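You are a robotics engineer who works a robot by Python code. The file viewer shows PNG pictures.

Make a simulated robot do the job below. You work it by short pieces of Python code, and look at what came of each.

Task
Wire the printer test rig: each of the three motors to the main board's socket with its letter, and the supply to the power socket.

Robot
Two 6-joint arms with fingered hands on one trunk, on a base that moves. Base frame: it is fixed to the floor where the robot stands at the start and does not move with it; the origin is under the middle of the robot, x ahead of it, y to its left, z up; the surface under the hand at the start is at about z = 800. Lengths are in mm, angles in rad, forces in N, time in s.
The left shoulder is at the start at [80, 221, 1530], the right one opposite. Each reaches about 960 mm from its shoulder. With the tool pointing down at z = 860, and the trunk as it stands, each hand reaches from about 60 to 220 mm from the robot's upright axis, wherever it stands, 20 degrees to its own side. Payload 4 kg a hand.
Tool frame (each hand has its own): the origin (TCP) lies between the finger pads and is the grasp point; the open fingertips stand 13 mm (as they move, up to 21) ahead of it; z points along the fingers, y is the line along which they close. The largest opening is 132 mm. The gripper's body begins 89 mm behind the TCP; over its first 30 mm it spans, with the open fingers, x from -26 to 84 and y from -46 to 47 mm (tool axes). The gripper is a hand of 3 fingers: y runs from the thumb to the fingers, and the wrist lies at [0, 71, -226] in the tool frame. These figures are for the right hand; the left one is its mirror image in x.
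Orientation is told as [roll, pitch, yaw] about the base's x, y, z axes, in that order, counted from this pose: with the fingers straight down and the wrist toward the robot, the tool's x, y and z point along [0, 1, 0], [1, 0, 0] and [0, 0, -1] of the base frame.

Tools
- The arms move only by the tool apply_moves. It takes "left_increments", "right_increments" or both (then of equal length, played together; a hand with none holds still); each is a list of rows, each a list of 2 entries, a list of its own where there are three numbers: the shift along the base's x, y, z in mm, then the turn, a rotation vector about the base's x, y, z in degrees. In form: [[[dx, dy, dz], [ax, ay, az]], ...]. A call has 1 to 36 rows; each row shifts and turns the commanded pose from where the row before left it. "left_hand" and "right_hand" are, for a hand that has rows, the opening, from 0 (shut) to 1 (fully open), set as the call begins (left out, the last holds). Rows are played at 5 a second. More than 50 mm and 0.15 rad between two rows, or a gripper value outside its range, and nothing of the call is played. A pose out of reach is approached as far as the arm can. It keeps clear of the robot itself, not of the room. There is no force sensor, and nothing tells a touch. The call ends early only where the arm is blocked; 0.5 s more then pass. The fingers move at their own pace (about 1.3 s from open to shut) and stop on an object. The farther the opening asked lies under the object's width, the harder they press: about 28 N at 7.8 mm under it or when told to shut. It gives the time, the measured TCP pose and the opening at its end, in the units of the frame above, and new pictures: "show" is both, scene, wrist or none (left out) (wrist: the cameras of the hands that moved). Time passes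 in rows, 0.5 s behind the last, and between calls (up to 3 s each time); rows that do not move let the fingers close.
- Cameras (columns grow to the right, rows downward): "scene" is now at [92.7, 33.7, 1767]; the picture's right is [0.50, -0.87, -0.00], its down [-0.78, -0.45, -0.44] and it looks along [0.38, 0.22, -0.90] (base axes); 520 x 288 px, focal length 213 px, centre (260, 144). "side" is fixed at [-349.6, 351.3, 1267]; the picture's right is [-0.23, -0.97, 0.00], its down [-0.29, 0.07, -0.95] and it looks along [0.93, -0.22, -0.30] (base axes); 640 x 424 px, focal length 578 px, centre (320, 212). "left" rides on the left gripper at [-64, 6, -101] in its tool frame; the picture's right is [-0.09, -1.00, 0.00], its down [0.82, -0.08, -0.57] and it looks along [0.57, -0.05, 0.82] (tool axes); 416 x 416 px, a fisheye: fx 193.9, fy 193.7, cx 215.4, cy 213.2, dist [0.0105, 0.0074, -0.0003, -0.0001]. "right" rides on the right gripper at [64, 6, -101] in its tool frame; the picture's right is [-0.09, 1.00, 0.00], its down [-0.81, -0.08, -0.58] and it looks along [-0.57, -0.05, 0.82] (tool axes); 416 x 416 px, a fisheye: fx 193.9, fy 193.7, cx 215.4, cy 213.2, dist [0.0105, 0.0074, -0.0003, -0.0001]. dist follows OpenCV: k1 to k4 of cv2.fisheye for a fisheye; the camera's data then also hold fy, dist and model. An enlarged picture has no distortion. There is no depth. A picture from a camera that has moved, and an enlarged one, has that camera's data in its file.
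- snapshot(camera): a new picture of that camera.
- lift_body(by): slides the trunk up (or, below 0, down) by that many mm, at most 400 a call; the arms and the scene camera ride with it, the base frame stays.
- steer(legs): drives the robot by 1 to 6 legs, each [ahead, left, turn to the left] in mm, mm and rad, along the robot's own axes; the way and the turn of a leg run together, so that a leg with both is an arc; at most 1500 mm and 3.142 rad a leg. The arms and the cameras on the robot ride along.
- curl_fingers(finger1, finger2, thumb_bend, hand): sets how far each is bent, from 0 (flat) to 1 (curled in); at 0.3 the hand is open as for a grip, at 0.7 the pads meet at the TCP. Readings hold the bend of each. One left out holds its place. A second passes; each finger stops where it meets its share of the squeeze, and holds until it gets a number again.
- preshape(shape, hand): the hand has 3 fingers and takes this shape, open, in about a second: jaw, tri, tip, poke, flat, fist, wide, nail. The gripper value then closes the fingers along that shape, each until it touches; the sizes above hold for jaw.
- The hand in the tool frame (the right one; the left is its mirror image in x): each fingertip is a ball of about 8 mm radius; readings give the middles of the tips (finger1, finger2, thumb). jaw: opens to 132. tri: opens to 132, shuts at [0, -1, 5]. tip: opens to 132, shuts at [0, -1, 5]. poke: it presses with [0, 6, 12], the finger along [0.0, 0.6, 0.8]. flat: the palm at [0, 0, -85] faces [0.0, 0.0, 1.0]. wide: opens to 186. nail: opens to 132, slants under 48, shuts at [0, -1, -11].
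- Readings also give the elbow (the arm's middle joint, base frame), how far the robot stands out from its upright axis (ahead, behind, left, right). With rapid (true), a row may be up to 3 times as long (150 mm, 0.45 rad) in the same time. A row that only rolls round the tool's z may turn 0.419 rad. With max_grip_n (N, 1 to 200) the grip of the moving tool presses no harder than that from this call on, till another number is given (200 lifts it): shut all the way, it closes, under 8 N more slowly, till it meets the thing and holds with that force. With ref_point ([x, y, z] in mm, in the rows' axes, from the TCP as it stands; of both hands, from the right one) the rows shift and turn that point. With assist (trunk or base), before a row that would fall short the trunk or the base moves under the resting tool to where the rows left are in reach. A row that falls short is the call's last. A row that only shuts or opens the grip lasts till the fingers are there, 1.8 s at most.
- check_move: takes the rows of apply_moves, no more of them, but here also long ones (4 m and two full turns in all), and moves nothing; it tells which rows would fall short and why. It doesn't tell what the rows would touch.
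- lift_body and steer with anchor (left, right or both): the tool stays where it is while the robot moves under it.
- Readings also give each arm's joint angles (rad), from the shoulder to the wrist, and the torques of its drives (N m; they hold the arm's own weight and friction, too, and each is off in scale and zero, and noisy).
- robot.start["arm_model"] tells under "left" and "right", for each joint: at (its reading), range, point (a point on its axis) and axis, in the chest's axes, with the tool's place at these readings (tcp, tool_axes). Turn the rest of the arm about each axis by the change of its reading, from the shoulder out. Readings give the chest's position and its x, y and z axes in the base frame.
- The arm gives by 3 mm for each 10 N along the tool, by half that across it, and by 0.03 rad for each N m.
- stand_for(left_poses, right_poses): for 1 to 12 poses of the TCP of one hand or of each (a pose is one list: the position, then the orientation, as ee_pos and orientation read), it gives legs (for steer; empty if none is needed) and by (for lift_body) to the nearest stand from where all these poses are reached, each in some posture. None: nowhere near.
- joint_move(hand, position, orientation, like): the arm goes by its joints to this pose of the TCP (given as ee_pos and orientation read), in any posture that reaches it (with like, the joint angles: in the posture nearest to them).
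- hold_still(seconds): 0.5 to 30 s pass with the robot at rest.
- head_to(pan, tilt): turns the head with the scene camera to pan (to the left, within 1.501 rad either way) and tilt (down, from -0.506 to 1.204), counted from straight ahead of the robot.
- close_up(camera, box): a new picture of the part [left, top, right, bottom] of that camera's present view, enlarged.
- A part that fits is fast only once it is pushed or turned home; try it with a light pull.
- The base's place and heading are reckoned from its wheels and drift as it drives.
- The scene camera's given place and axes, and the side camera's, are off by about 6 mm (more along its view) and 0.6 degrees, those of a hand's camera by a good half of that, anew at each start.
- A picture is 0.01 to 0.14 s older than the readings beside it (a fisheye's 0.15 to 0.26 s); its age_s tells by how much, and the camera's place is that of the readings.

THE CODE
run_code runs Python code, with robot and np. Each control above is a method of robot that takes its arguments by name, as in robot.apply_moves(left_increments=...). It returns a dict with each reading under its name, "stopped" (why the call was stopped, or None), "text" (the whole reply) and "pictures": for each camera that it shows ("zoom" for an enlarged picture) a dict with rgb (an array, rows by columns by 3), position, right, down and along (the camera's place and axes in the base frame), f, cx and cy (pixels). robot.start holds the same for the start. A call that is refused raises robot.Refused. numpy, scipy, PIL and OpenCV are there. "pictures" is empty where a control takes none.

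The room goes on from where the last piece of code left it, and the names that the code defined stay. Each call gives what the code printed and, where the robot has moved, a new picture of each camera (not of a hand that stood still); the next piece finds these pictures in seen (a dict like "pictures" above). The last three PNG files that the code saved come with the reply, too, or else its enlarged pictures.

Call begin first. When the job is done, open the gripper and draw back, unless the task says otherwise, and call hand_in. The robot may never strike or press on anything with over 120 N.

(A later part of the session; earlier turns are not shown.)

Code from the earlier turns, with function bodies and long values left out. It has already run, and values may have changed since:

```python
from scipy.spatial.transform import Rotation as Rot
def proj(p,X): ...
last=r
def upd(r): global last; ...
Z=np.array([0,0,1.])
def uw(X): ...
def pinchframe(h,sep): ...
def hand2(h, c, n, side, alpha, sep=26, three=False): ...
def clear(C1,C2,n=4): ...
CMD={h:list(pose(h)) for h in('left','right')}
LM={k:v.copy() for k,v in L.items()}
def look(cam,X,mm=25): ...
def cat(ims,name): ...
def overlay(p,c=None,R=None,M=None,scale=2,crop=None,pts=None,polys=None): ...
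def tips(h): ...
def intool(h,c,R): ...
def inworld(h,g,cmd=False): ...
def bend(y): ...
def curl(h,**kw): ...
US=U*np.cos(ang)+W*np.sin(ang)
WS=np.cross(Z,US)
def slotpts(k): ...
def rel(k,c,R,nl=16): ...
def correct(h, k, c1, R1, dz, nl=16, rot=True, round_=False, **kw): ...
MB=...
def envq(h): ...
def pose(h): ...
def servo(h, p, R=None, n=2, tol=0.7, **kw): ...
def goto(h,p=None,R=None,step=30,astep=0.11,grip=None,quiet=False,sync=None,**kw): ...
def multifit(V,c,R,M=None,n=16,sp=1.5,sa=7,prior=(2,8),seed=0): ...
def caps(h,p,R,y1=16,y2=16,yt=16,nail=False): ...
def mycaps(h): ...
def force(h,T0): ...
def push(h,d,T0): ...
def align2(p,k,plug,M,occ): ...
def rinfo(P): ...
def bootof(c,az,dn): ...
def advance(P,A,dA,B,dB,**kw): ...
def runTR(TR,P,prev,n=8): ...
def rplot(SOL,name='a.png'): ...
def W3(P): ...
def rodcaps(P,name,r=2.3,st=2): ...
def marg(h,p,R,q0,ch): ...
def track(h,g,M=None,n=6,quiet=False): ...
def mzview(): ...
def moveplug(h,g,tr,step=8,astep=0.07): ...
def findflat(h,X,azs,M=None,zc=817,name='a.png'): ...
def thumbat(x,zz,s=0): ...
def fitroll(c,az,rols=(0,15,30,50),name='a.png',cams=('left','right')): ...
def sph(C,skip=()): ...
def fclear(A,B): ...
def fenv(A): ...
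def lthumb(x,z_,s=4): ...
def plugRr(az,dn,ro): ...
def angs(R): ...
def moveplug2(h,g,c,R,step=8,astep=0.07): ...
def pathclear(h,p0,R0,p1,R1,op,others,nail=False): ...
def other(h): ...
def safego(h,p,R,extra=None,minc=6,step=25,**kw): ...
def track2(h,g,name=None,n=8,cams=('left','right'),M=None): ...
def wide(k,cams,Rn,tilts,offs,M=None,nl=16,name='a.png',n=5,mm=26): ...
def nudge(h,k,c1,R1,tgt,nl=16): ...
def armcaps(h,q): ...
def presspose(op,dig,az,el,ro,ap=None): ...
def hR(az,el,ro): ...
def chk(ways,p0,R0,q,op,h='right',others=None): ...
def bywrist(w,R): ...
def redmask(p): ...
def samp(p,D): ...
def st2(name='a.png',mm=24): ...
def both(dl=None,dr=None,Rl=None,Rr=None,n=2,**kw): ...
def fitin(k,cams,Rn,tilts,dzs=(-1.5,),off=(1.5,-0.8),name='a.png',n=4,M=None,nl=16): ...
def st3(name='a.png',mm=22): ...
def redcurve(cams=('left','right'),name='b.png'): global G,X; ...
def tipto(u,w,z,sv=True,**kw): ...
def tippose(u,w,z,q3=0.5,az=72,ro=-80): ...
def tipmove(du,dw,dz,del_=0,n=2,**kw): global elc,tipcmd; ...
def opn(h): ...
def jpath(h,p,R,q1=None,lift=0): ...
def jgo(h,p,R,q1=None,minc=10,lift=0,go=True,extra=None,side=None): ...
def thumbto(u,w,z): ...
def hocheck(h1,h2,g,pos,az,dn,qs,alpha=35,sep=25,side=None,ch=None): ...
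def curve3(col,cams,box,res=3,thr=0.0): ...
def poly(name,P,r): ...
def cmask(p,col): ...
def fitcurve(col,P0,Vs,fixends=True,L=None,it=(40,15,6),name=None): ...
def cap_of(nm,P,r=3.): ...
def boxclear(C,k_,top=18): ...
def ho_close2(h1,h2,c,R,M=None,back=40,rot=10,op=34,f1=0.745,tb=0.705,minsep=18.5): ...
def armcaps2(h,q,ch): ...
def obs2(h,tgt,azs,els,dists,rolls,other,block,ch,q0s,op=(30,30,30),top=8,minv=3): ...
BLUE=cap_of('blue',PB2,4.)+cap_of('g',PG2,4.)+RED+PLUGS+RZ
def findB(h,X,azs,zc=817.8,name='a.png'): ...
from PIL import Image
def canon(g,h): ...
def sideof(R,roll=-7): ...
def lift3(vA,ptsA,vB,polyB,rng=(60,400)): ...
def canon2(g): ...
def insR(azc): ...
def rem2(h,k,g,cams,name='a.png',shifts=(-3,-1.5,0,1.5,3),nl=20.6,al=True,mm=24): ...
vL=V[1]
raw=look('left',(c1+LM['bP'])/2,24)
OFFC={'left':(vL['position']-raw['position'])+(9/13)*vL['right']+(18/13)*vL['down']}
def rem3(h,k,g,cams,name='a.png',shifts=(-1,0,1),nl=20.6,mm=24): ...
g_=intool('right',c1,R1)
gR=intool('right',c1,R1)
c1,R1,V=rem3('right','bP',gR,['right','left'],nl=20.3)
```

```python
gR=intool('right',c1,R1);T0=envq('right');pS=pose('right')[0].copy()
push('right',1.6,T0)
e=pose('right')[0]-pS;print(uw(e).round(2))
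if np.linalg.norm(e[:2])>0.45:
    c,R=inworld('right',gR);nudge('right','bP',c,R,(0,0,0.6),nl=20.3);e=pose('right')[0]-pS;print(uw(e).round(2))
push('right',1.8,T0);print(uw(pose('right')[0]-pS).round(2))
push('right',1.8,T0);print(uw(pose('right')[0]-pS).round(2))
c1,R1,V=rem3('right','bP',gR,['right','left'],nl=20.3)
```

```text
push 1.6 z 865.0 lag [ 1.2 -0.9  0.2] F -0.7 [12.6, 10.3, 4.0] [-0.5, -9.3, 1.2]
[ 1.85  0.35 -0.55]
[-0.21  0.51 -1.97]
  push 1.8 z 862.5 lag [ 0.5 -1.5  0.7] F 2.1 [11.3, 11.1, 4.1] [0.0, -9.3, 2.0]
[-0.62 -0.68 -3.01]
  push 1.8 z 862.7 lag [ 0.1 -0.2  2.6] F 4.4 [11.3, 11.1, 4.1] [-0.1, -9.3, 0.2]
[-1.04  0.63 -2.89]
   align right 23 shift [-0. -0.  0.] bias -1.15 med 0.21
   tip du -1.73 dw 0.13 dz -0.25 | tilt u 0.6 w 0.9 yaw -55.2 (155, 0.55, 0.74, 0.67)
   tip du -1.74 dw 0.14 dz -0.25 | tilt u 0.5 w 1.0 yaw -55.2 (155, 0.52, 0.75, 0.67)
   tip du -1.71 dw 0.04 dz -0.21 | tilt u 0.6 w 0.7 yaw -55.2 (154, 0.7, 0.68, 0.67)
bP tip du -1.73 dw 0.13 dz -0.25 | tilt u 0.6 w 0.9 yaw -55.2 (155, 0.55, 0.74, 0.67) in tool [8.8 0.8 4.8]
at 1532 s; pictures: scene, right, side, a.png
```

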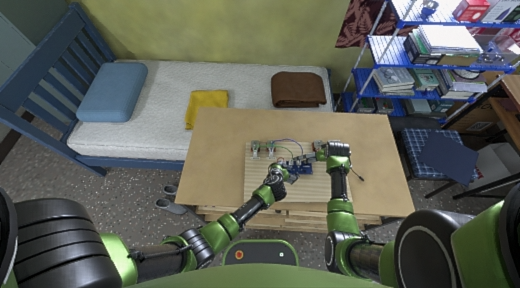

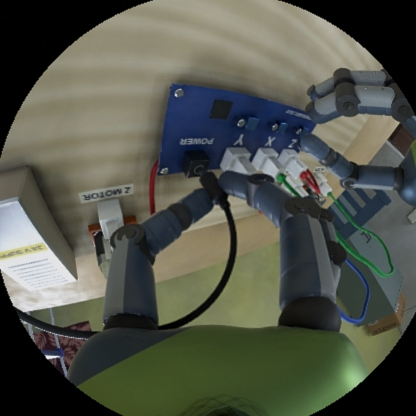

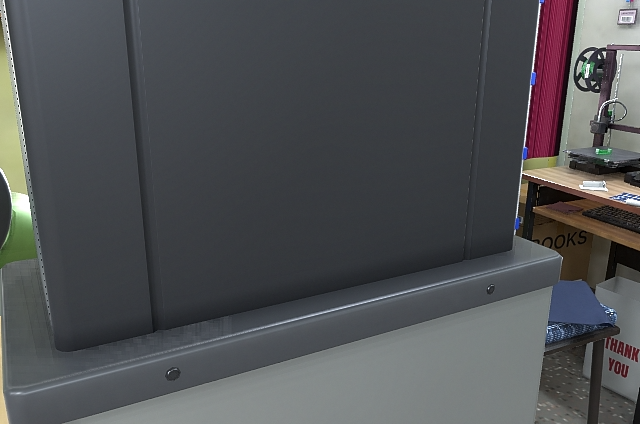

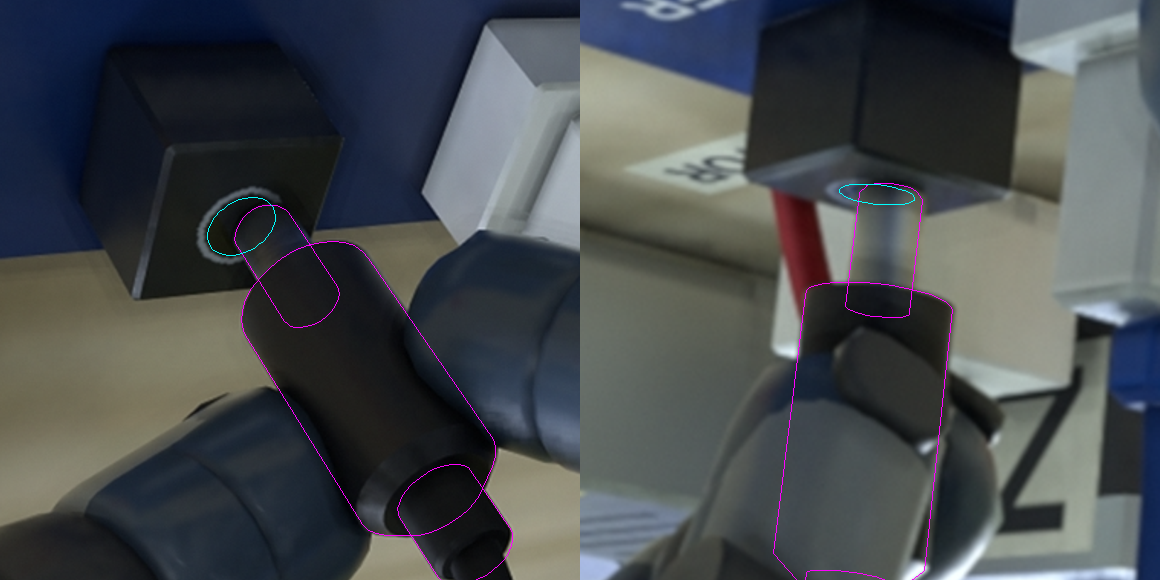

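```python
goto('right',CMD['right'][0]+[0,0,3.2],step=1.6,quiet=True,sync=False)
goto('right',CMD['right'][0]+1.6*US,quiet=True,sync=False)
c1,R1,V=rem3('right','bP',gR,['right','left'],nl=20.3,shifts=(0,))
```

```text
align right 9 shift [-0.01  0.01  0.01] bias -0.04 med 0.21
   tip du 1.06 dw -1.00 dz -0.11 | tilt u 5.1 w -1.5 yaw -54.2 (157, 0.88, 0.63, 0.66)
bP tip du 1.06 dw -1.00 dz -0.11 | tilt u 5.1 w -1.5 yaw -54.2 (157, 0.88, 0.63, 0.66) in tool [8.2 0.8 5.3]
at 1536 s; pictures: scene, side, a.png
```

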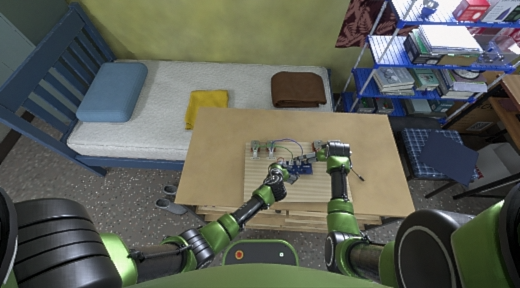

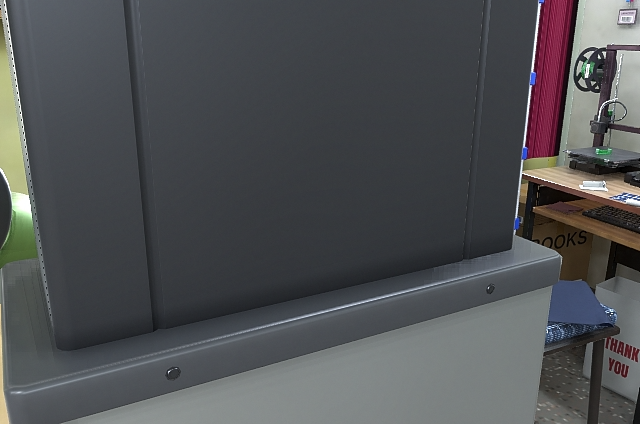

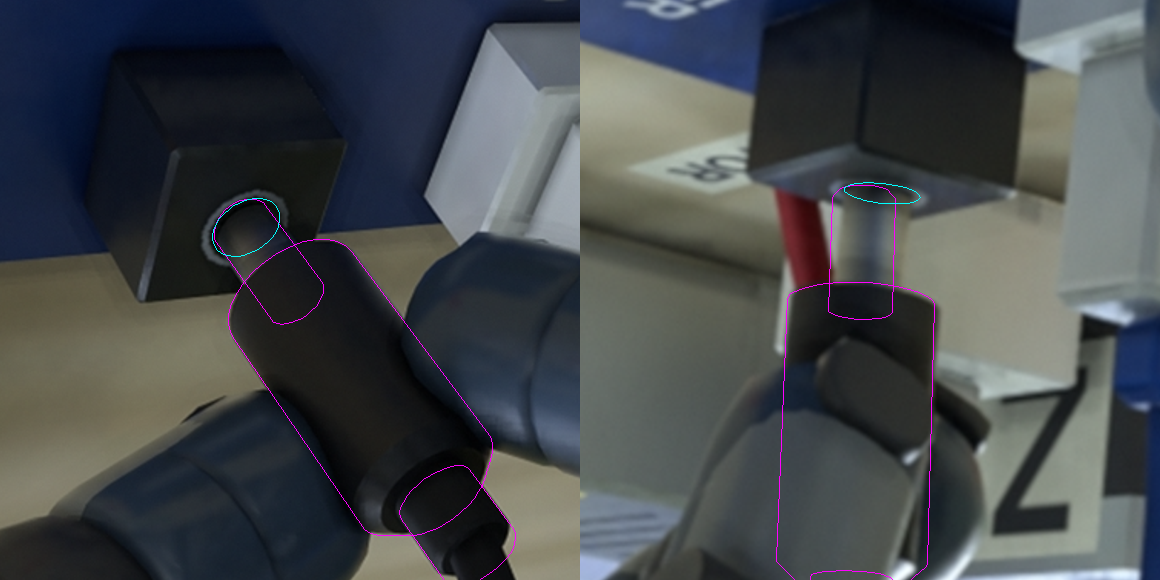

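```python
def refit(V,k,c,R,nl=20.3,name='a.png',d=0.8,h='right'):
    res=[multifit(V,c+a*US+b*WS,R,MB,n=8,sp=0.5,sa=1.5) for a,b in((0,0),(d,0),(-d,0),(0,d),(0,-d))]
    for r in res: print('  ',rel(k,r[0],r[1],nl),r[2])
    c1,R1,qf=max(res,key=lambda r:r[2][-1]*r[2][0]**.3)
    print(k,rel(k,c1,R1,nl),qf,'in tool',intool(h,c1,R1)[0].round(1))
    cat([overlay(v,c1,R1,MB,scale=13/(v['f']/np.linalg.norm(c1-v['position'])),polys=[slotpts(k)[0]],crop=(LM[k]*0.6+0.4*c1,290)) for v in V],name)
    return c1,R1
c,R=inworld('right',gR)
c1,R1=refit(V,'bP',c,R)
```

```text
tip du 1.04 dw -1.00 dz -0.12 | tilt u 5.0 w -1.4 yaw -54.9 (159, 0.77, 0.62, 0.67)
   tip du 1.05 dw -0.98 dz -0.12 | tilt u 5.1 w -1.4 yaw -54.8 (157, 0.93, 0.64, 0.66)
   tip du 1.02 dw -0.94 dz -0.14 | tilt u 5.1 w -1.4 yaw -55.0 (158, 0.82, 0.66, 0.66)
   tip du 1.02 dw -0.94 dz -0.14 | tilt u 5.0 w -1.3 yaw -54.9 (158, 0.95, 0.64, 0.66)
   tip du 1.03 dw -0.99 dz -0.12 | tilt u 5.1 w -1.4 yaw -55.3 (163, 0.95, 0.64, 0.66)
bP tip du 1.04 dw -1.00 dz -0.12 | tilt u 5.0 w -1.4 yaw -54.9 (159, 0.77, 0.62, 0.67) in tool [8.2 0.8 5.3]
at 1536 s; pictures: a.png
```

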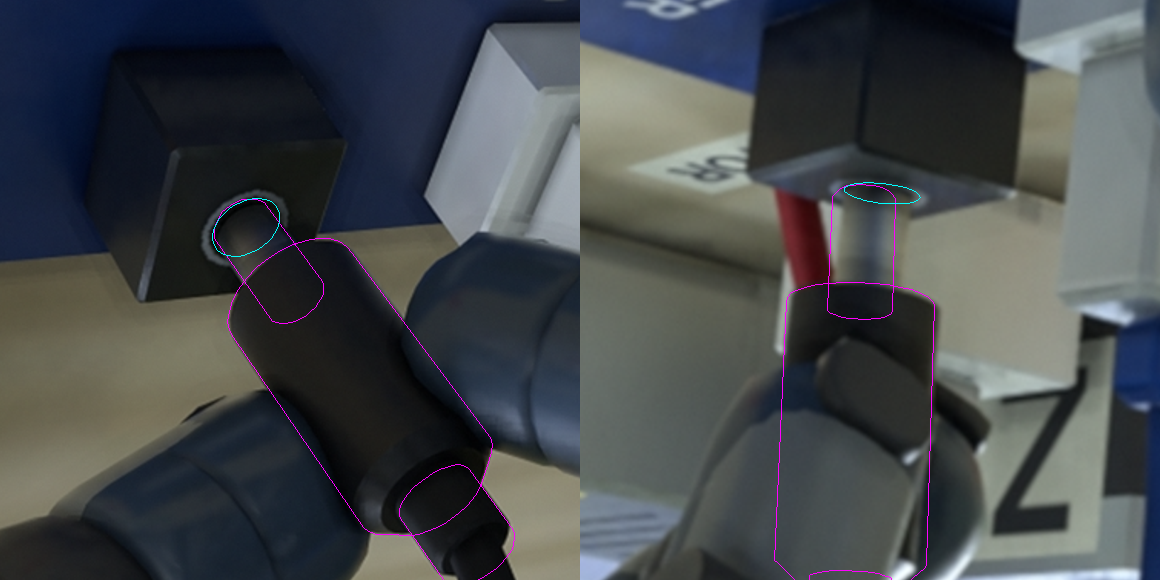

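```python
goto('right',CMD['right'][0]+0.25*WS,quiet=True,sync=False)
T0=envq('right')
push('right',1.8,T0)
if force('right',T0)<3: push('right',1.8,T0)
c1,R1,V=rem3('right','bP',gR,['right','left'],nl=20.3,shifts=(0,))
```

```text
push 1.8 z 861.5 lag [ 0.  -1.3  0.1] F 0.7 [11.3, 11.1, 4.1] [-0.1, -9.3, 0.2]
  push 1.8 z 860.4 lag [ 1.8 -0.6  0.8] F 2.5 [11.3, 11.1, 4.1] [-0.1, -9.3, 0.2]
   align right 13 shift [0.01 0.02 0.01] bias -0.22 med 0.27
   tip du 0.30 dw 0.07 dz -2.19 | tilt u 1.9 w 1.6 yaw -56.9 (152, 0.74, 0.67, 0.64)
bP tip du 0.30 dw 0.07 dz -2.19 | tilt u 1.9 w 1.6 yaw -56.9 (152, 0.74, 0.67, 0.64) in tool [8.4 2.4 5.4]
at 1541 s; pictures: scene, side, a.png
```

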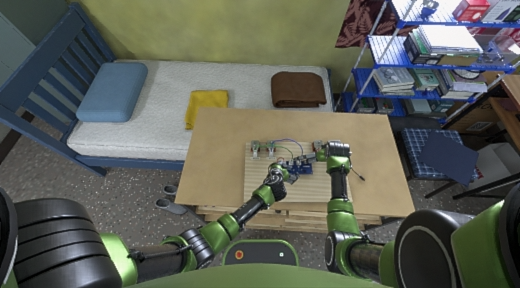

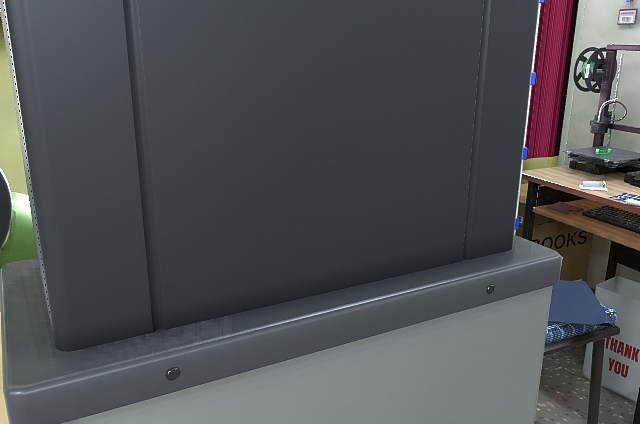

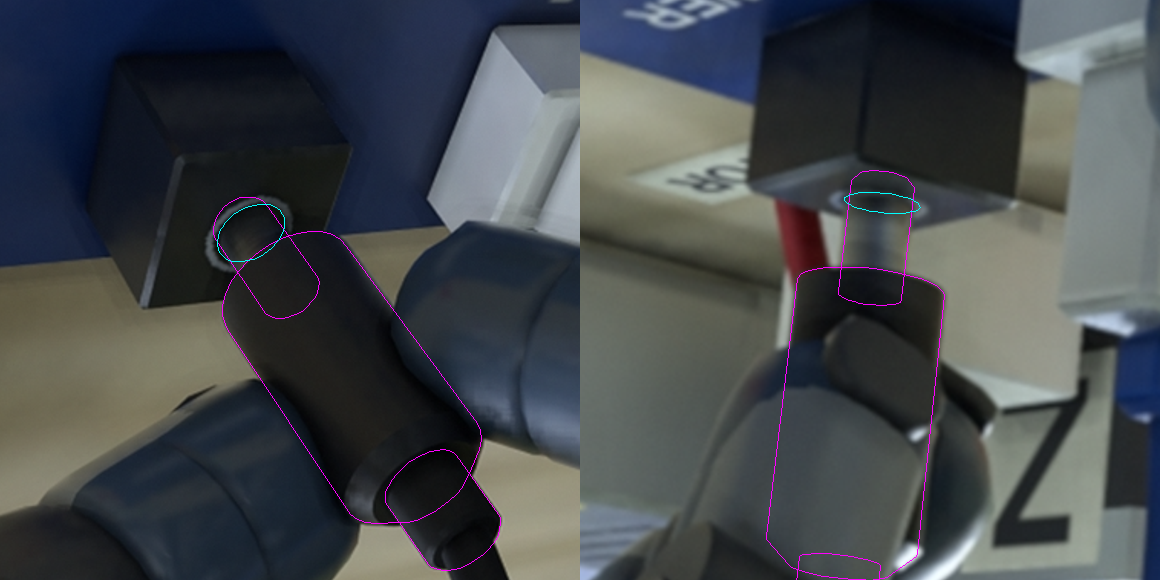

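```python
push('right',2.0,T0)
push('right',2.0,T0)
c1,R1,V=rem3('right','bP',gR,['right','left'],nl=20.3,shifts=(0,-1))
print([(R1.T@(x-c1)).round(1) for x in tips('right')])
```

```text
push 2.0 z 859.8 lag [0.5 0.3 2.2] F 3.5 [11.3, 11.1, 4.1] [-0.1, -9.3, 0.2]
  push 2.0 z 857.5 lag [-0.4  0.2  1.9] F 5.2 [12.2, 11.6, 5.8] [0.2, -7.9, 1.2]
   align: slot hidden
   tip du 1.13 dw 0.54 dz -4.05 | tilt u 4.1 w 1.5 yaw -53.2 (132, 0.7, 0.7, 0.55)
   tip du 0.85 dw 0.68 dz -2.65 | tilt u 0.8 w 5.2 yaw -56.7 (129, 0.77, 0.71, 0.58)
bP tip du 0.85 dw 0.68 dz -2.65 | tilt u 0.8 w 5.2 yaw -56.7 (129, 0.77, 0.71, 0.58) in tool [9.4 1.3 1.5]
[array([ -0.3, -10.9,   3.7]), array([-35.2, -62.3,  -7.7]), array([  1.2,   7.5, -10.6])]
at 1544 s; pictures: scene, side, a.png
```

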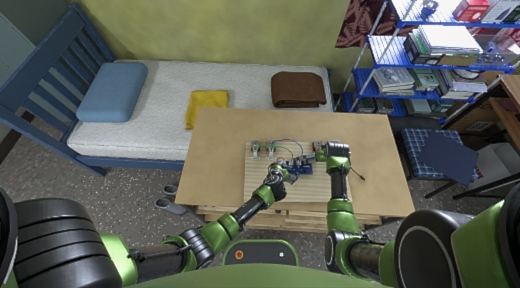

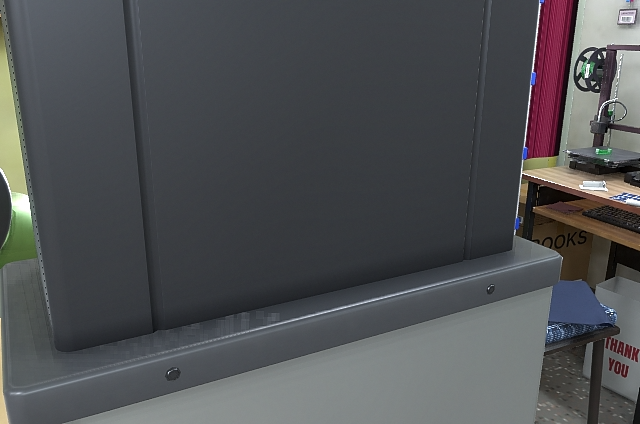

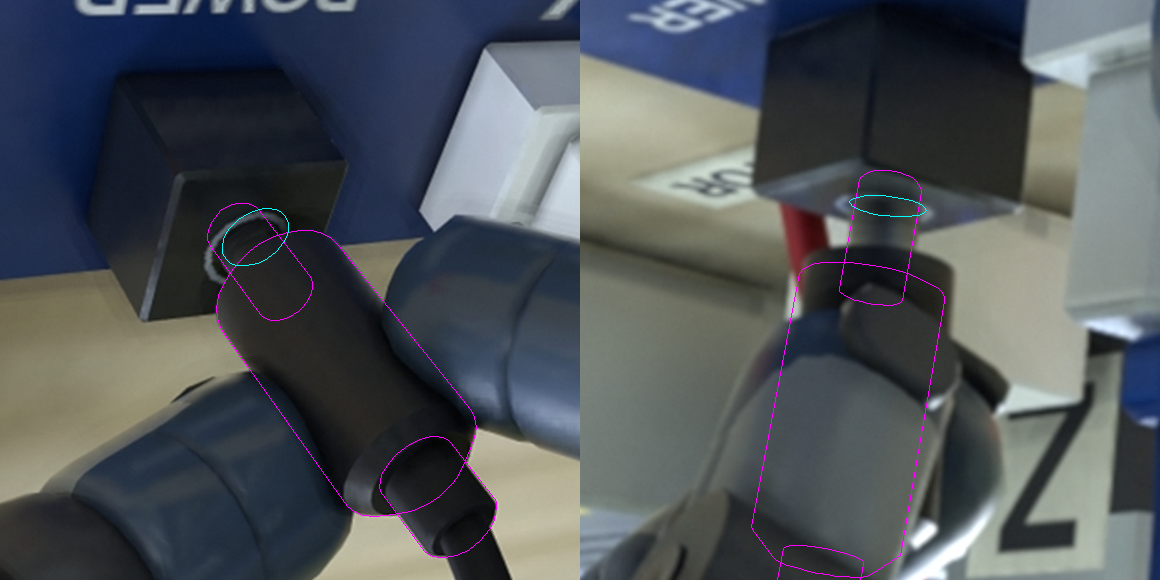

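```python
def peek(h,k,name='a.png',cams=('right','left'),mm=20,dz=8):
    V=[]
    for cam in cams:
        v=look(cam,LM[k]+dz*Z,mm)
        if cam in OFFC: v=dict(v);v['position']=v['position']+OFFC[cam]
        V.append(v)
    cat([overlay(v,LM[k]+11.1*Z,insR(-90),MB,scale=13/(v['f']/np.linalg.norm(LM[k]-v['position'])),crop=(LM[k]+dz*Z,290)) for v in V],name)
    return V
push('right',2.0,T0)
push('right',1.5,T0)
V=peek('right','bP')
```

```text
right at uw [-88.1 637.9 858. ] err [-0.7 -0.4  4.3] [-0.1  0.   0.1] q [ 0.17  0.01  0.    1.45 -0.08 -1.01 -1.88]
  push 2.0 z 858.0 lag [-0.7 -0.4  4.3] F 7.3 [12.2, 11.6, 5.8] [0.2, -7.9, 1.2]
right at uw [-85.7 638.  855.9] err [ 1.7 -0.3  3.8] [-0.1  0.   0.2] q [ 0.17  0.01  0.    1.45 -0.08 -1.01 -1.88]
  push 1.5 z 855.9 lag [ 1.7 -0.3  3.8] F 8.3 [12.2, 11.6, 5.8] [-0.3, -6.2, 0.6]
at 1546 s; pictures: scene, side, a.png
```

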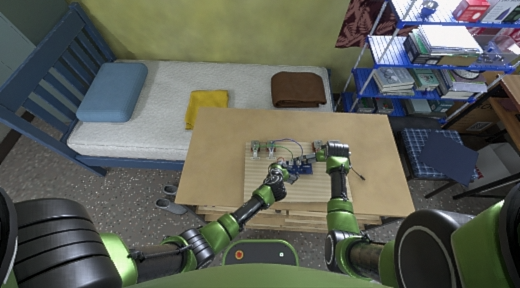

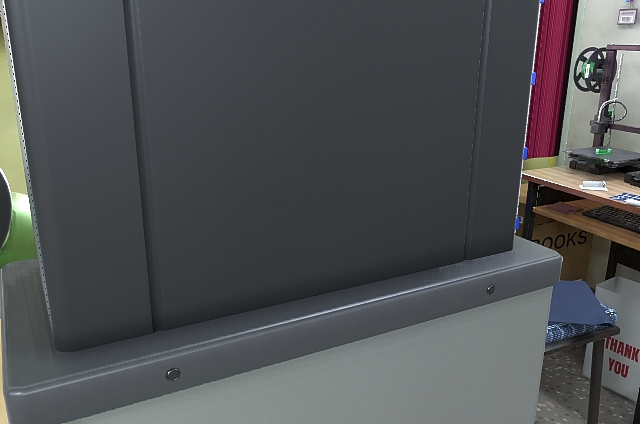

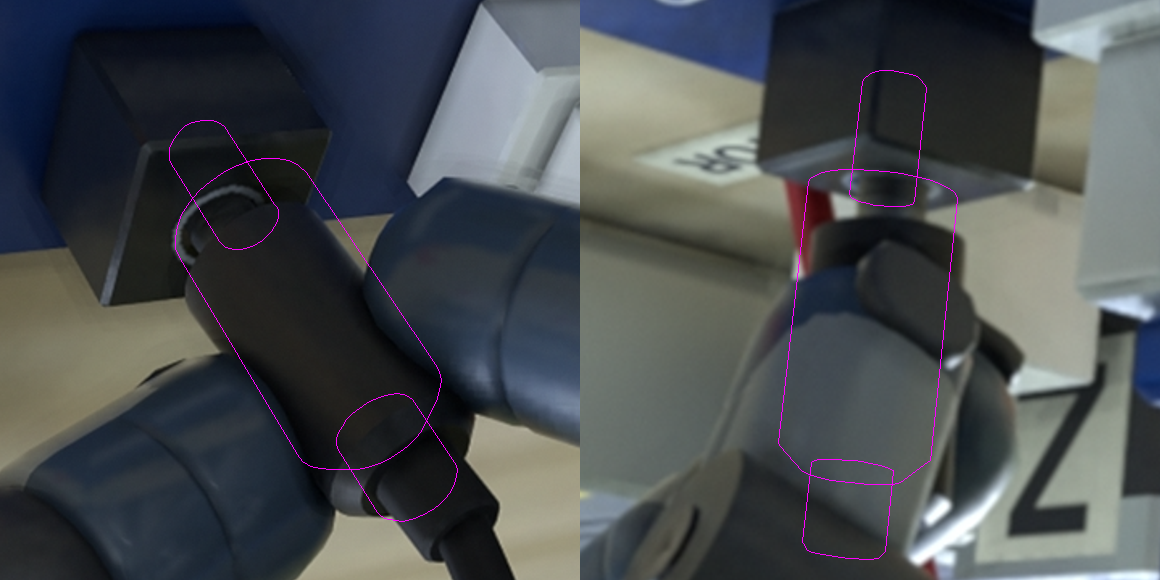

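```python
goto('right',CMD['right'][0]+1.0*US-0.9*WS,quiet=True,sync=False)
push('right',2.2,T0)
V=peek('right','bP')
```

```text
right at uw [-85.7 635.3 856. ] err [ 0.6 -2.   3.9] [-0.1 -0.   0.3] q [ 0.17  0.    0.    1.45 -0.08 -1.01 -1.89]
right at uw [-86.3 637.7 853.5] err [0.1 0.3 3.6] [ 0.1 -0.   0.3] q [ 0.17  0.01  0.    1.44 -0.08 -1.   -1.89]
  push 2.2 z 853.5 lag [0.1 0.3 3.6] F 10.5 [11.8, 12.8, 4.5] [0.2, -5.3, 0.3]
at 1549 s; pictures: scene, side, a.png
```

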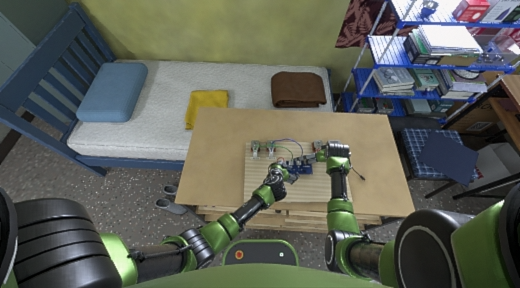

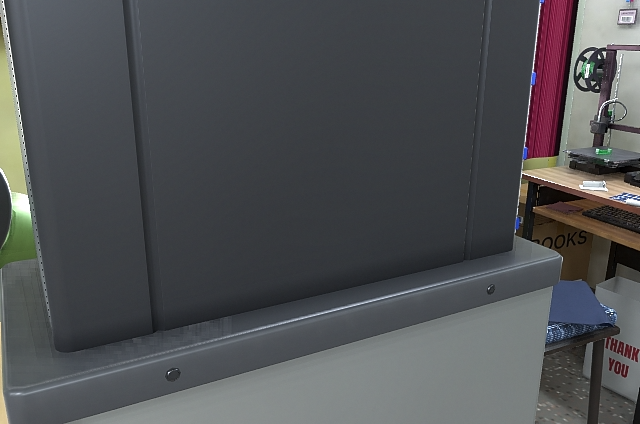

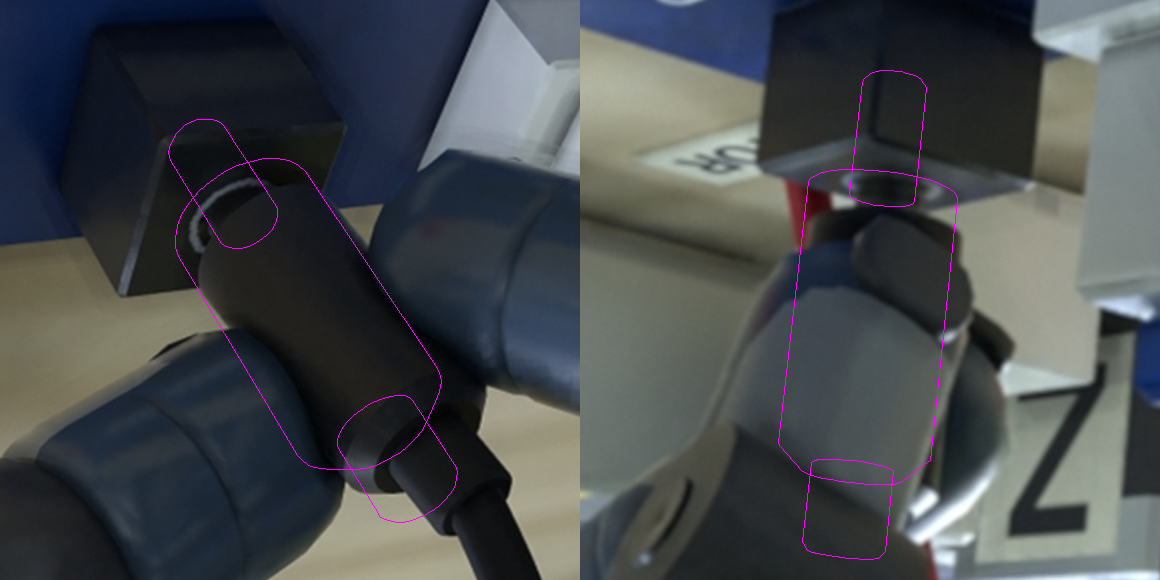

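```python
goto('right',CMD['right'][0]+[0,0,5.0]-0.6*US+0.5*WS,step=2.5,quiet=True,sync=False)
print('F',force('right',T0),last['right_fingertips'])
curl('right',finger1=bend(14),thumb_bend=bend(14))
V=peek('right','bP',name='b.png')
Rp=insR(-78);cP=LM['bP']+(11.1+2.8)*Z
print([(uw(t)-uw(cP)).round(1) for t in tips('right')])
V2=[align2(V[0],'bP',(cP,Rp),MB,mycaps('right')),V[1]]
c1,R1=refit(V2,'bP',cP,Rp)
print(clear(mycaps('right'),BLUE,3))
```

```text
F 5.0 [[11.8, 12.8, 4.5], [-12.1, 69.9, 5.0], [0.2, -5.3, 0.3]]
right tips [[11.8, 16.3, 4.2], [-12.1, 69.9, 5.0], [0.5, -15.1, 4.4]] [0.66, 0.32, 0.65]
[array([-12. ,  -9.6,   4.5]), array([-61.9,  -7.5,  35.4]), array([11.7, 12.1, -4.4])]
   align: slot hidden
   tip du 1.06 dw 0.95 dz -5.87 | tilt u 4.5 w 1.3 yaw -55.7 (167, 1.07, 0.53, 0.61)
   tip du 1.09 dw 1.00 dz -5.85 | tilt u 4.6 w 1.5 yaw -55.7 (167, 1.14, 0.54, 0.61)
   tip du 1.07 dw 0.98 dz -5.87 | tilt u 4.6 w 1.4 yaw -55.7 (167, 1.17, 0.52, 0.61)
   tip du 1.07 dw 0.97 dz -5.86 | tilt u 4.5 w 1.5 yaw -55.7 (169, 1.19, 0.51, 0.61)
   tip du 1.14 dw 0.89 dz -5.89 | tilt u 4.5 w 1.5 yaw -55.7 (162, 1.14, 0.51, 0.6)
bP tip du 1.07 dw 0.97 dz -5.86 | tilt u 4.5 w 1.5 yaw -55.7 (169, 1.19, 0.51, 0.61) in tool [6.6 1.4 3.9]
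[(-0.2, 't1', 'rz2'), (0.3, 't1', 'rz3'), (3.1, 't2', 'rz2')]
at 1555 s; pictures: scene, right, side, b.png, a.png
```

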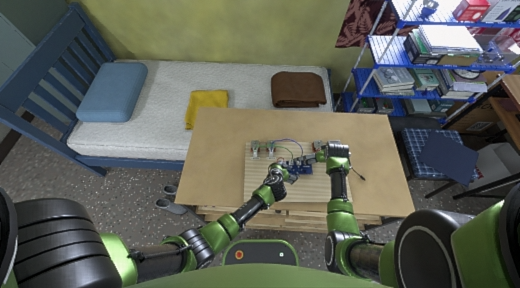

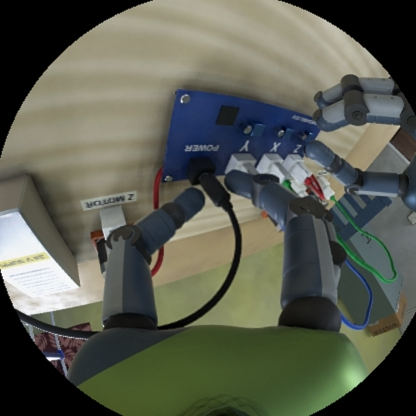

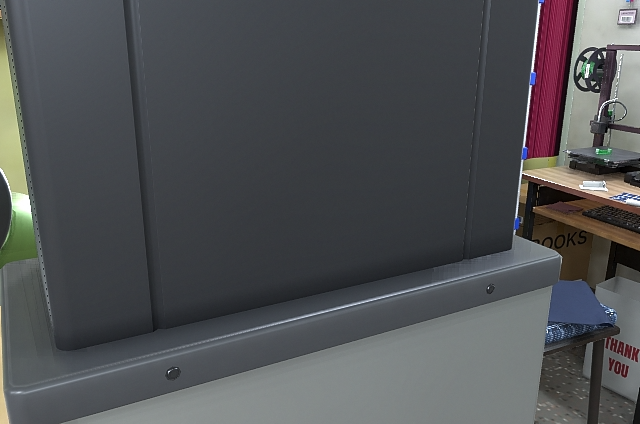

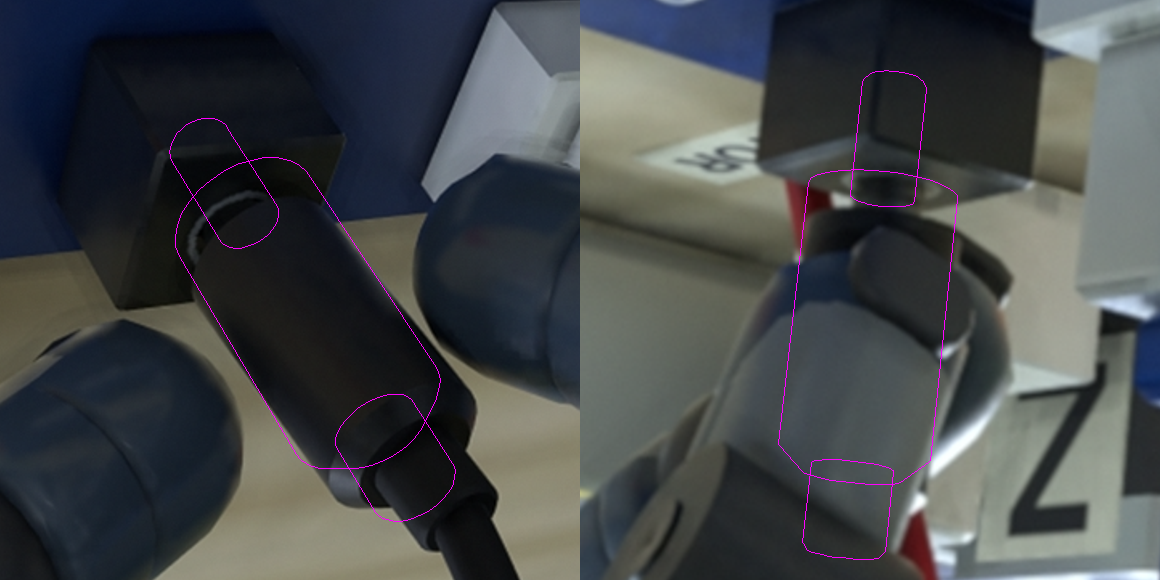

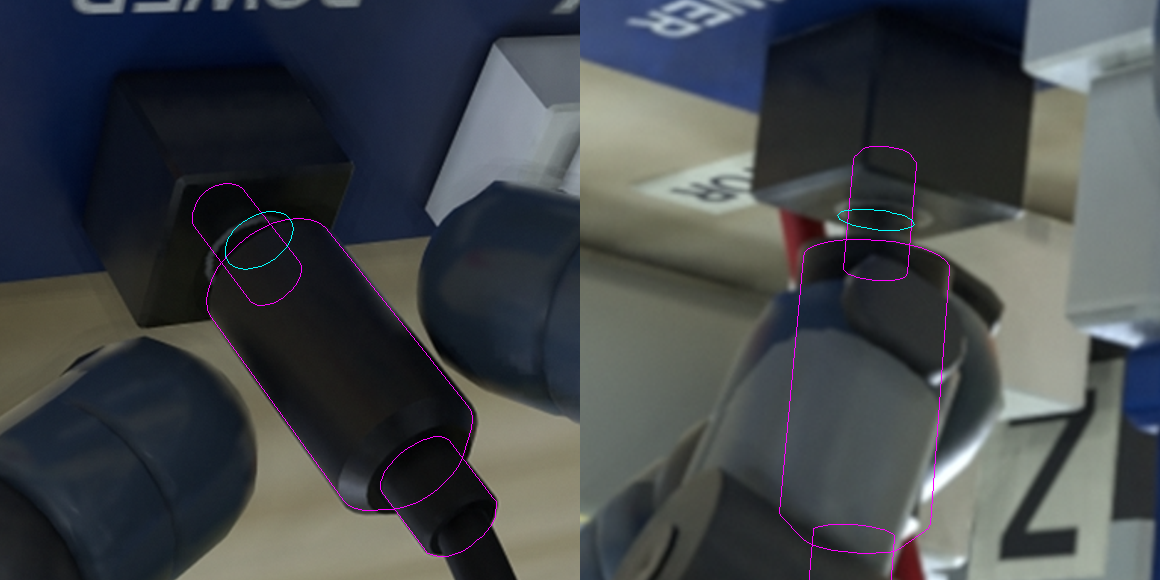

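```python
p,Rt=pose('right');mt,et,ct=pinchframe('right',20)
e=Rt@et;sd=e*[1,1,0];sd/=np.linalg.norm(sd);print(uw(sd),np.degrees(np.arccos(-Rt[2,2])))
top=LM['bP']+(22.2+3.1)*Z-0.4*US+0.3*WS
p2,R2=hand2('right',top+4.0*Z,-Z,sd,33,20)
print(np.degrees(np.linalg.norm(Rot.from_matrix(R2@Rt.T).as_rotvec())),uw(p2-p))
for dz in (0,-5,-9):
    C=caps('right',p2+dz*Z,R2,14,72,14);print(dz,clear(C,BLUE,3))
goto('right',CMD['right'][0]+[0,0,7],step=4,quiet=True,sync=False)
servo('right',p2,R2,step=4,tol=1.0)
print([(uw(t)-uw(top)).round(1) for t in tips('right')])
V=peek('right','bP',name='b.png',dz=20,mm=24)
```

```text
[ 0.798 -0.603 -0.   ] 34.514337106807595
7.2104186181305945 [-1.233 -2.071 16.262]
0 [(-0.1, 'f22', 'g18'), (2.1, 'f22', 'g19'), (3.1, 'f22', 'g17')]
-5 [(-0.0, 'f22', 'g18'), (0.2, 'f22', 'g19'), (6.5, 'f22', 'g17')]
-9 [(-0.0, 'f22', 'g19'), (0.1, 'f22', 'g18'), (6.2, 'f22', 'g20')]
right servo at [-89.5 636.7 870.8] err [-1.3  1.8 -0.7] q [ 0.11 -0.07  0.    1.56 -0.21 -0.99 -1.73]
[array([-15. ,  -9.1,   6.6]), array([-66.8,  -5.7,  34.1]), array([10.6, 11.5,  0.9])]
at 1572 s; pictures: scene, right, side, b.png
```

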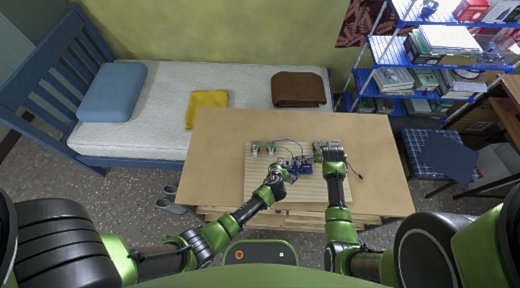

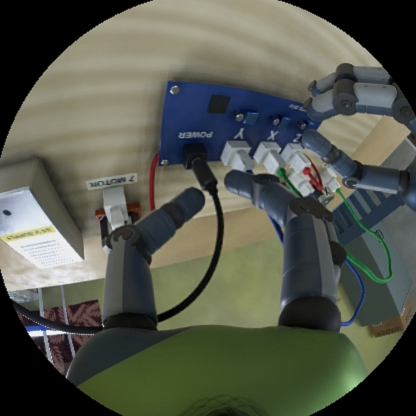

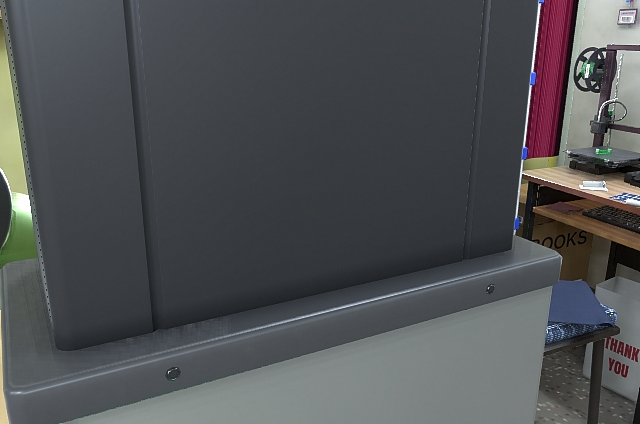

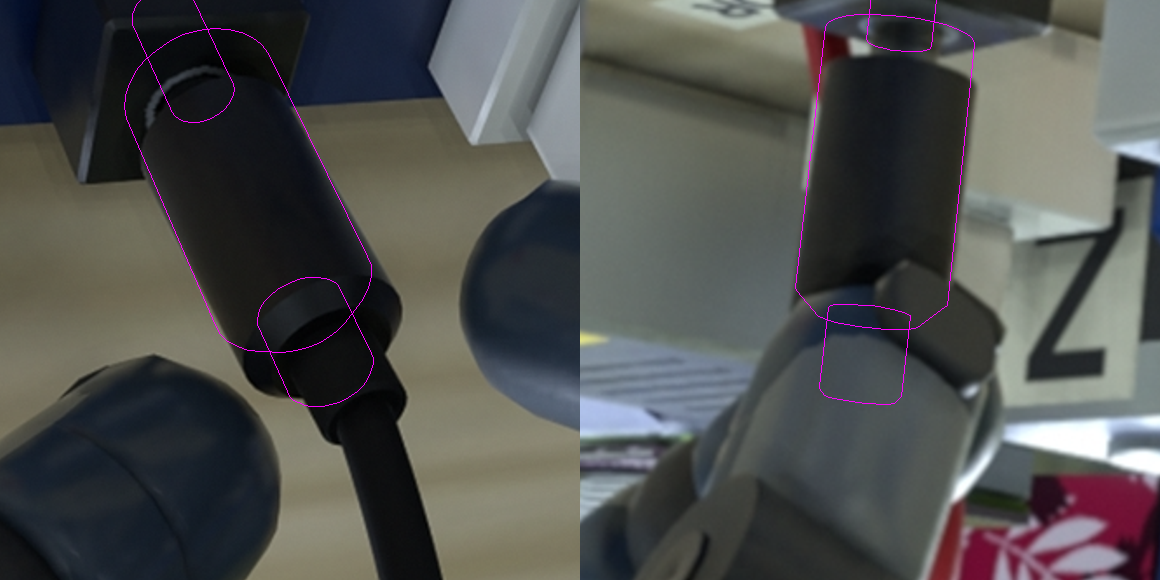

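```python
goto('right',CMD['right'][0]+1.7*US-1.5*WS,quiet=True,sync=False)
print([(uw(t)-uw(top)).round(1) for t in tips('right')])
curl('right',finger1=0.725,thumb_bend=0.715)
upd(robot.hold_still(seconds=0.5))
print([(uw(t)-uw(top)).round(1) for t in tips('right')])
T0=envq('right')
push('right',2.5,T0);push('right',2.5,T0)
V=peek('right','bP',name='b.png',dz=14,mm=24)
```

```text
[array([-12.5, -11.2,   5.8]), array([-64.2,  -8. ,  33.4]), array([13.1,  9.5,  0.1])]
right tips [[12.2, 5.8, 2.8], [-12.1, 69.9, 5.0], [0.3, -7.9, 2.5]] [0.71, 0.32, 0.73]
[array([-2.6, -8.4,  3.1]), array([-64.2,  -7.9,  33.2]), array([7.5, 6.6, 4. ])]
  push 2.5 z 868.9 lag [-0.2 -1.   0.6] F 4.3 [12.2, 5.8, 2.8] [-0.3, -7.1, 2.4]
right at uw [-86.  635.9 868.8] err [1.2 0.9 3. ] [ 0.2 -0.3  0.2] q [ 0.12 -0.07  0.    1.56 -0.21 -0.97 -1.74]
  push 2.5 z 868.8 lag [1.2 0.9 3. ] F 9.1 [11.7, 5.4, 3.7] [0.0, -9.8, 4.6]
at 1589 s; pictures: scene, right, side, b.png
```

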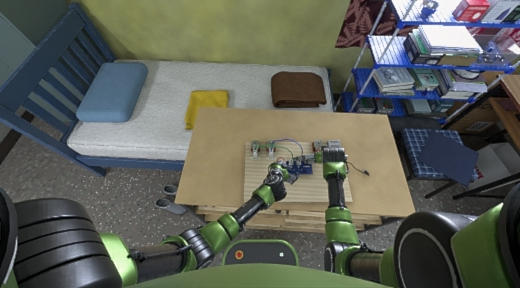

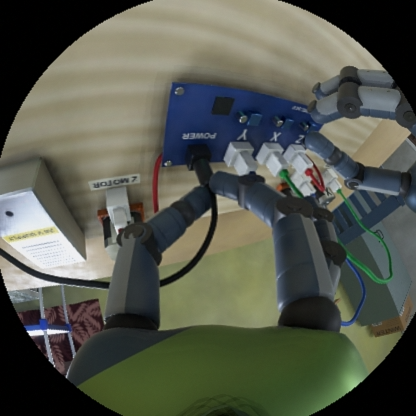

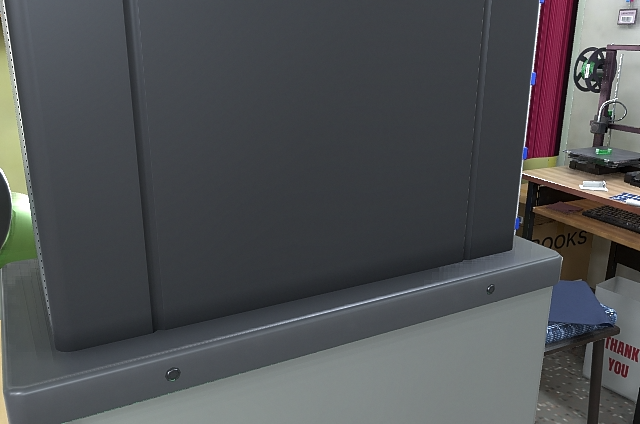

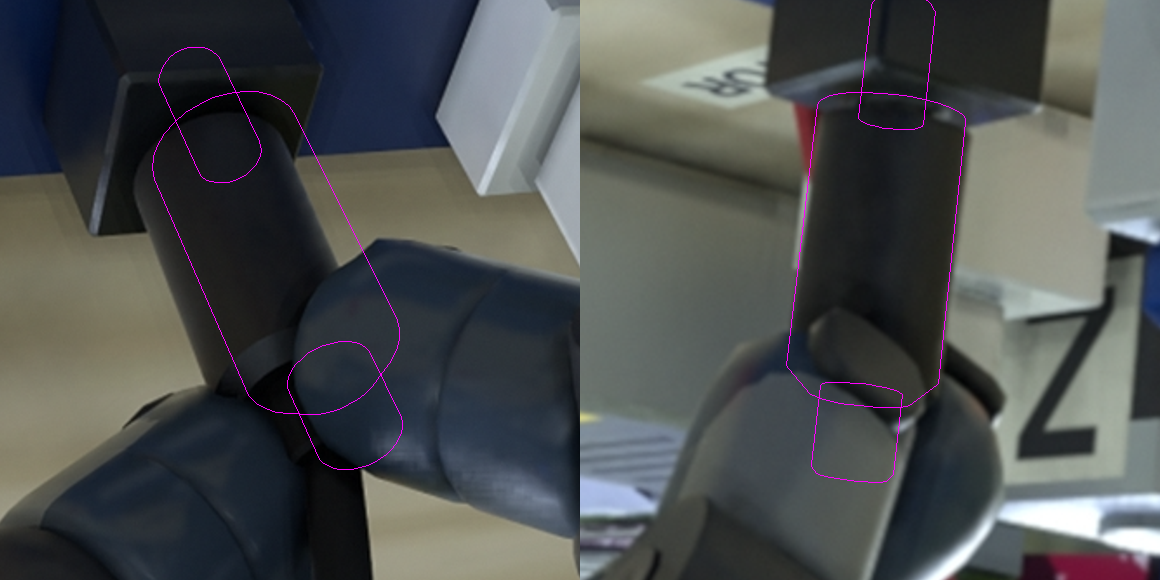

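```python
goto('right',CMD['right'][0]-1.2*US-1.1*WS,quiet=True,sync=False)
push('right',2.5,T0)
V=peek('right','bP',name='b.png',dz=10,mm=22)
```

```text
right at uw [-87.9 634.3 868.9] err [0.5 0.4 3. ] [ 0.3 -0.4  0.1] q [ 0.12 -0.07  0.    1.56 -0.22 -0.97 -1.73]
right at uw [-87.8 635.4 868.2] err [0.6 1.5 4.8] [ 0.2 -0.4  0.2] q [ 0.12 -0.07  0.    1.56 -0.22 -0.97 -1.73]
  push 2.5 z 868.2 lag [0.6 1.5 4.8] F 11.9 [11.7, 5.4, 3.7] [0.0, -9.8, 4.6]
at 1591 s; pictures: scene, side, b.png
```

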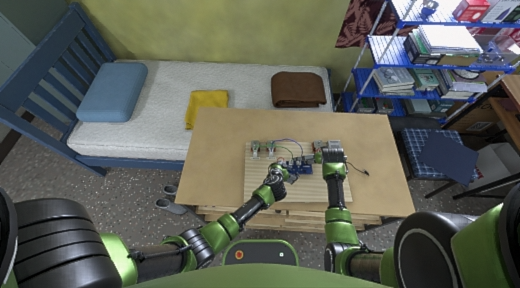

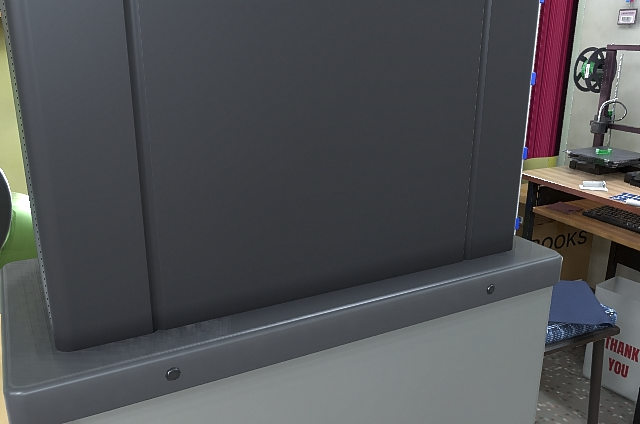

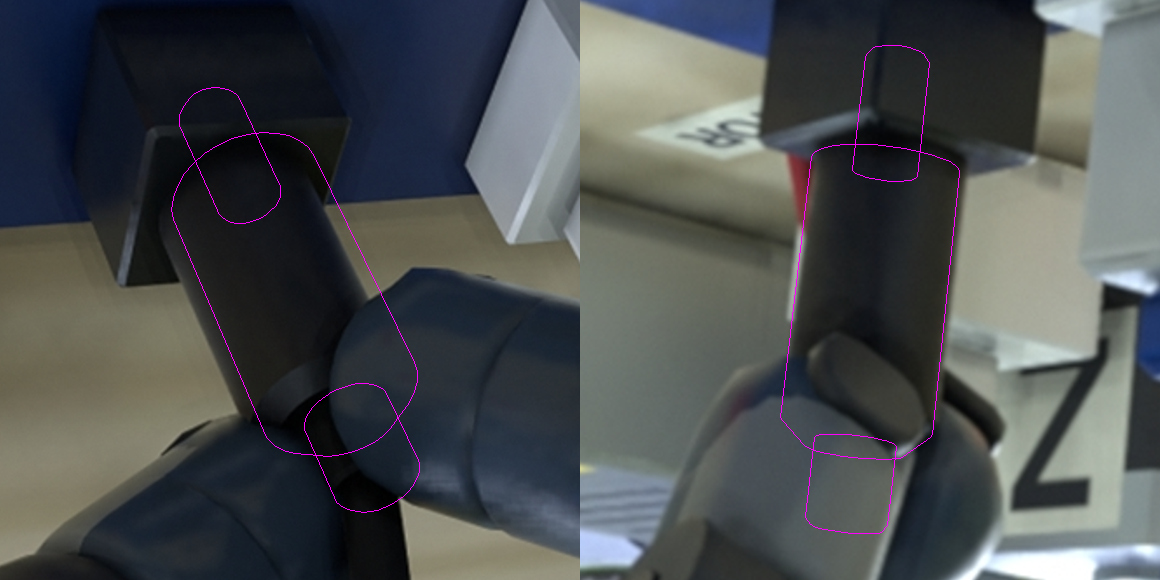

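```python
goto('right',CMD['right'][0]-0.5*US-0.7*WS,quiet=True,sync=False)
push('right',2.5,T0)
zA=look('left',LM['bP']+4*Z,14)
goto('right',CMD['right'][0]+[0,0,7.0]+0.5*US+0.7*WS,step=3.5,quiet=True,sync=False)
print('F',force('right',T0))
curl('right',finger1=bend(14),thumb_bend=bend(14))
zB=look('left',LM['bP']+4*Z,14)
def boost(v,s=1.4,g=0.55):
    a=(255*(v['rgb']/255.)**g).astype(np.uint8);im=Image.fromarray(a);return im.resize((int(im.width*s),int(im.height*s)),Image.BICUBIC)
def cropv(v,X,mm,size=560,g=0.55):
    c=proj(v,X);s=v['f']/np.linalg.norm(X-v['position'])*mm
    a=(255*(v['rgb']/255.)**g).astype(np.uint8)
    return Image.fromarray(a).transform((size,size),Image.EXTENT,(c[0]-s,c[1]-s,c[0]+s,c[1]+s),Image.BICUBIC)
cat([cropv(zA,LM['bP']+4*Z,16),cropv(zB,LM['bP']+4*Z,16)],'a.png')
V=peek('right','bP',name='b.png',dz=10,mm=22)
```

```text
right at uw [-87.9 635.4 868.2] err [1.  2.2 4.8] [ 0.2 -0.4  0.2] q [ 0.12 -0.07  0.    1.56 -0.22 -0.97 -1.73]
right at uw [-88.1 635.9 867.9] err [0.8 2.7 7. ] [ 0.2 -0.5  0.2] q [ 0.11 -0.07  0.    1.55 -0.22 -0.96 -1.73]
  push 2.5 z 867.9 lag [0.8 2.7 7. ] F 14.0 [11.7, 5.4, 3.7] [0.0, -9.8, 4.6]
F 5.0
right tips [[12.4, 16.2, 5.8], [-12.1, 69.9, 5.0], [0.1, -16.6, 5.0]] [0.66, 0.32, 0.66]
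at 1596 s; pictures: scene, right, side, a.png, b.png
```

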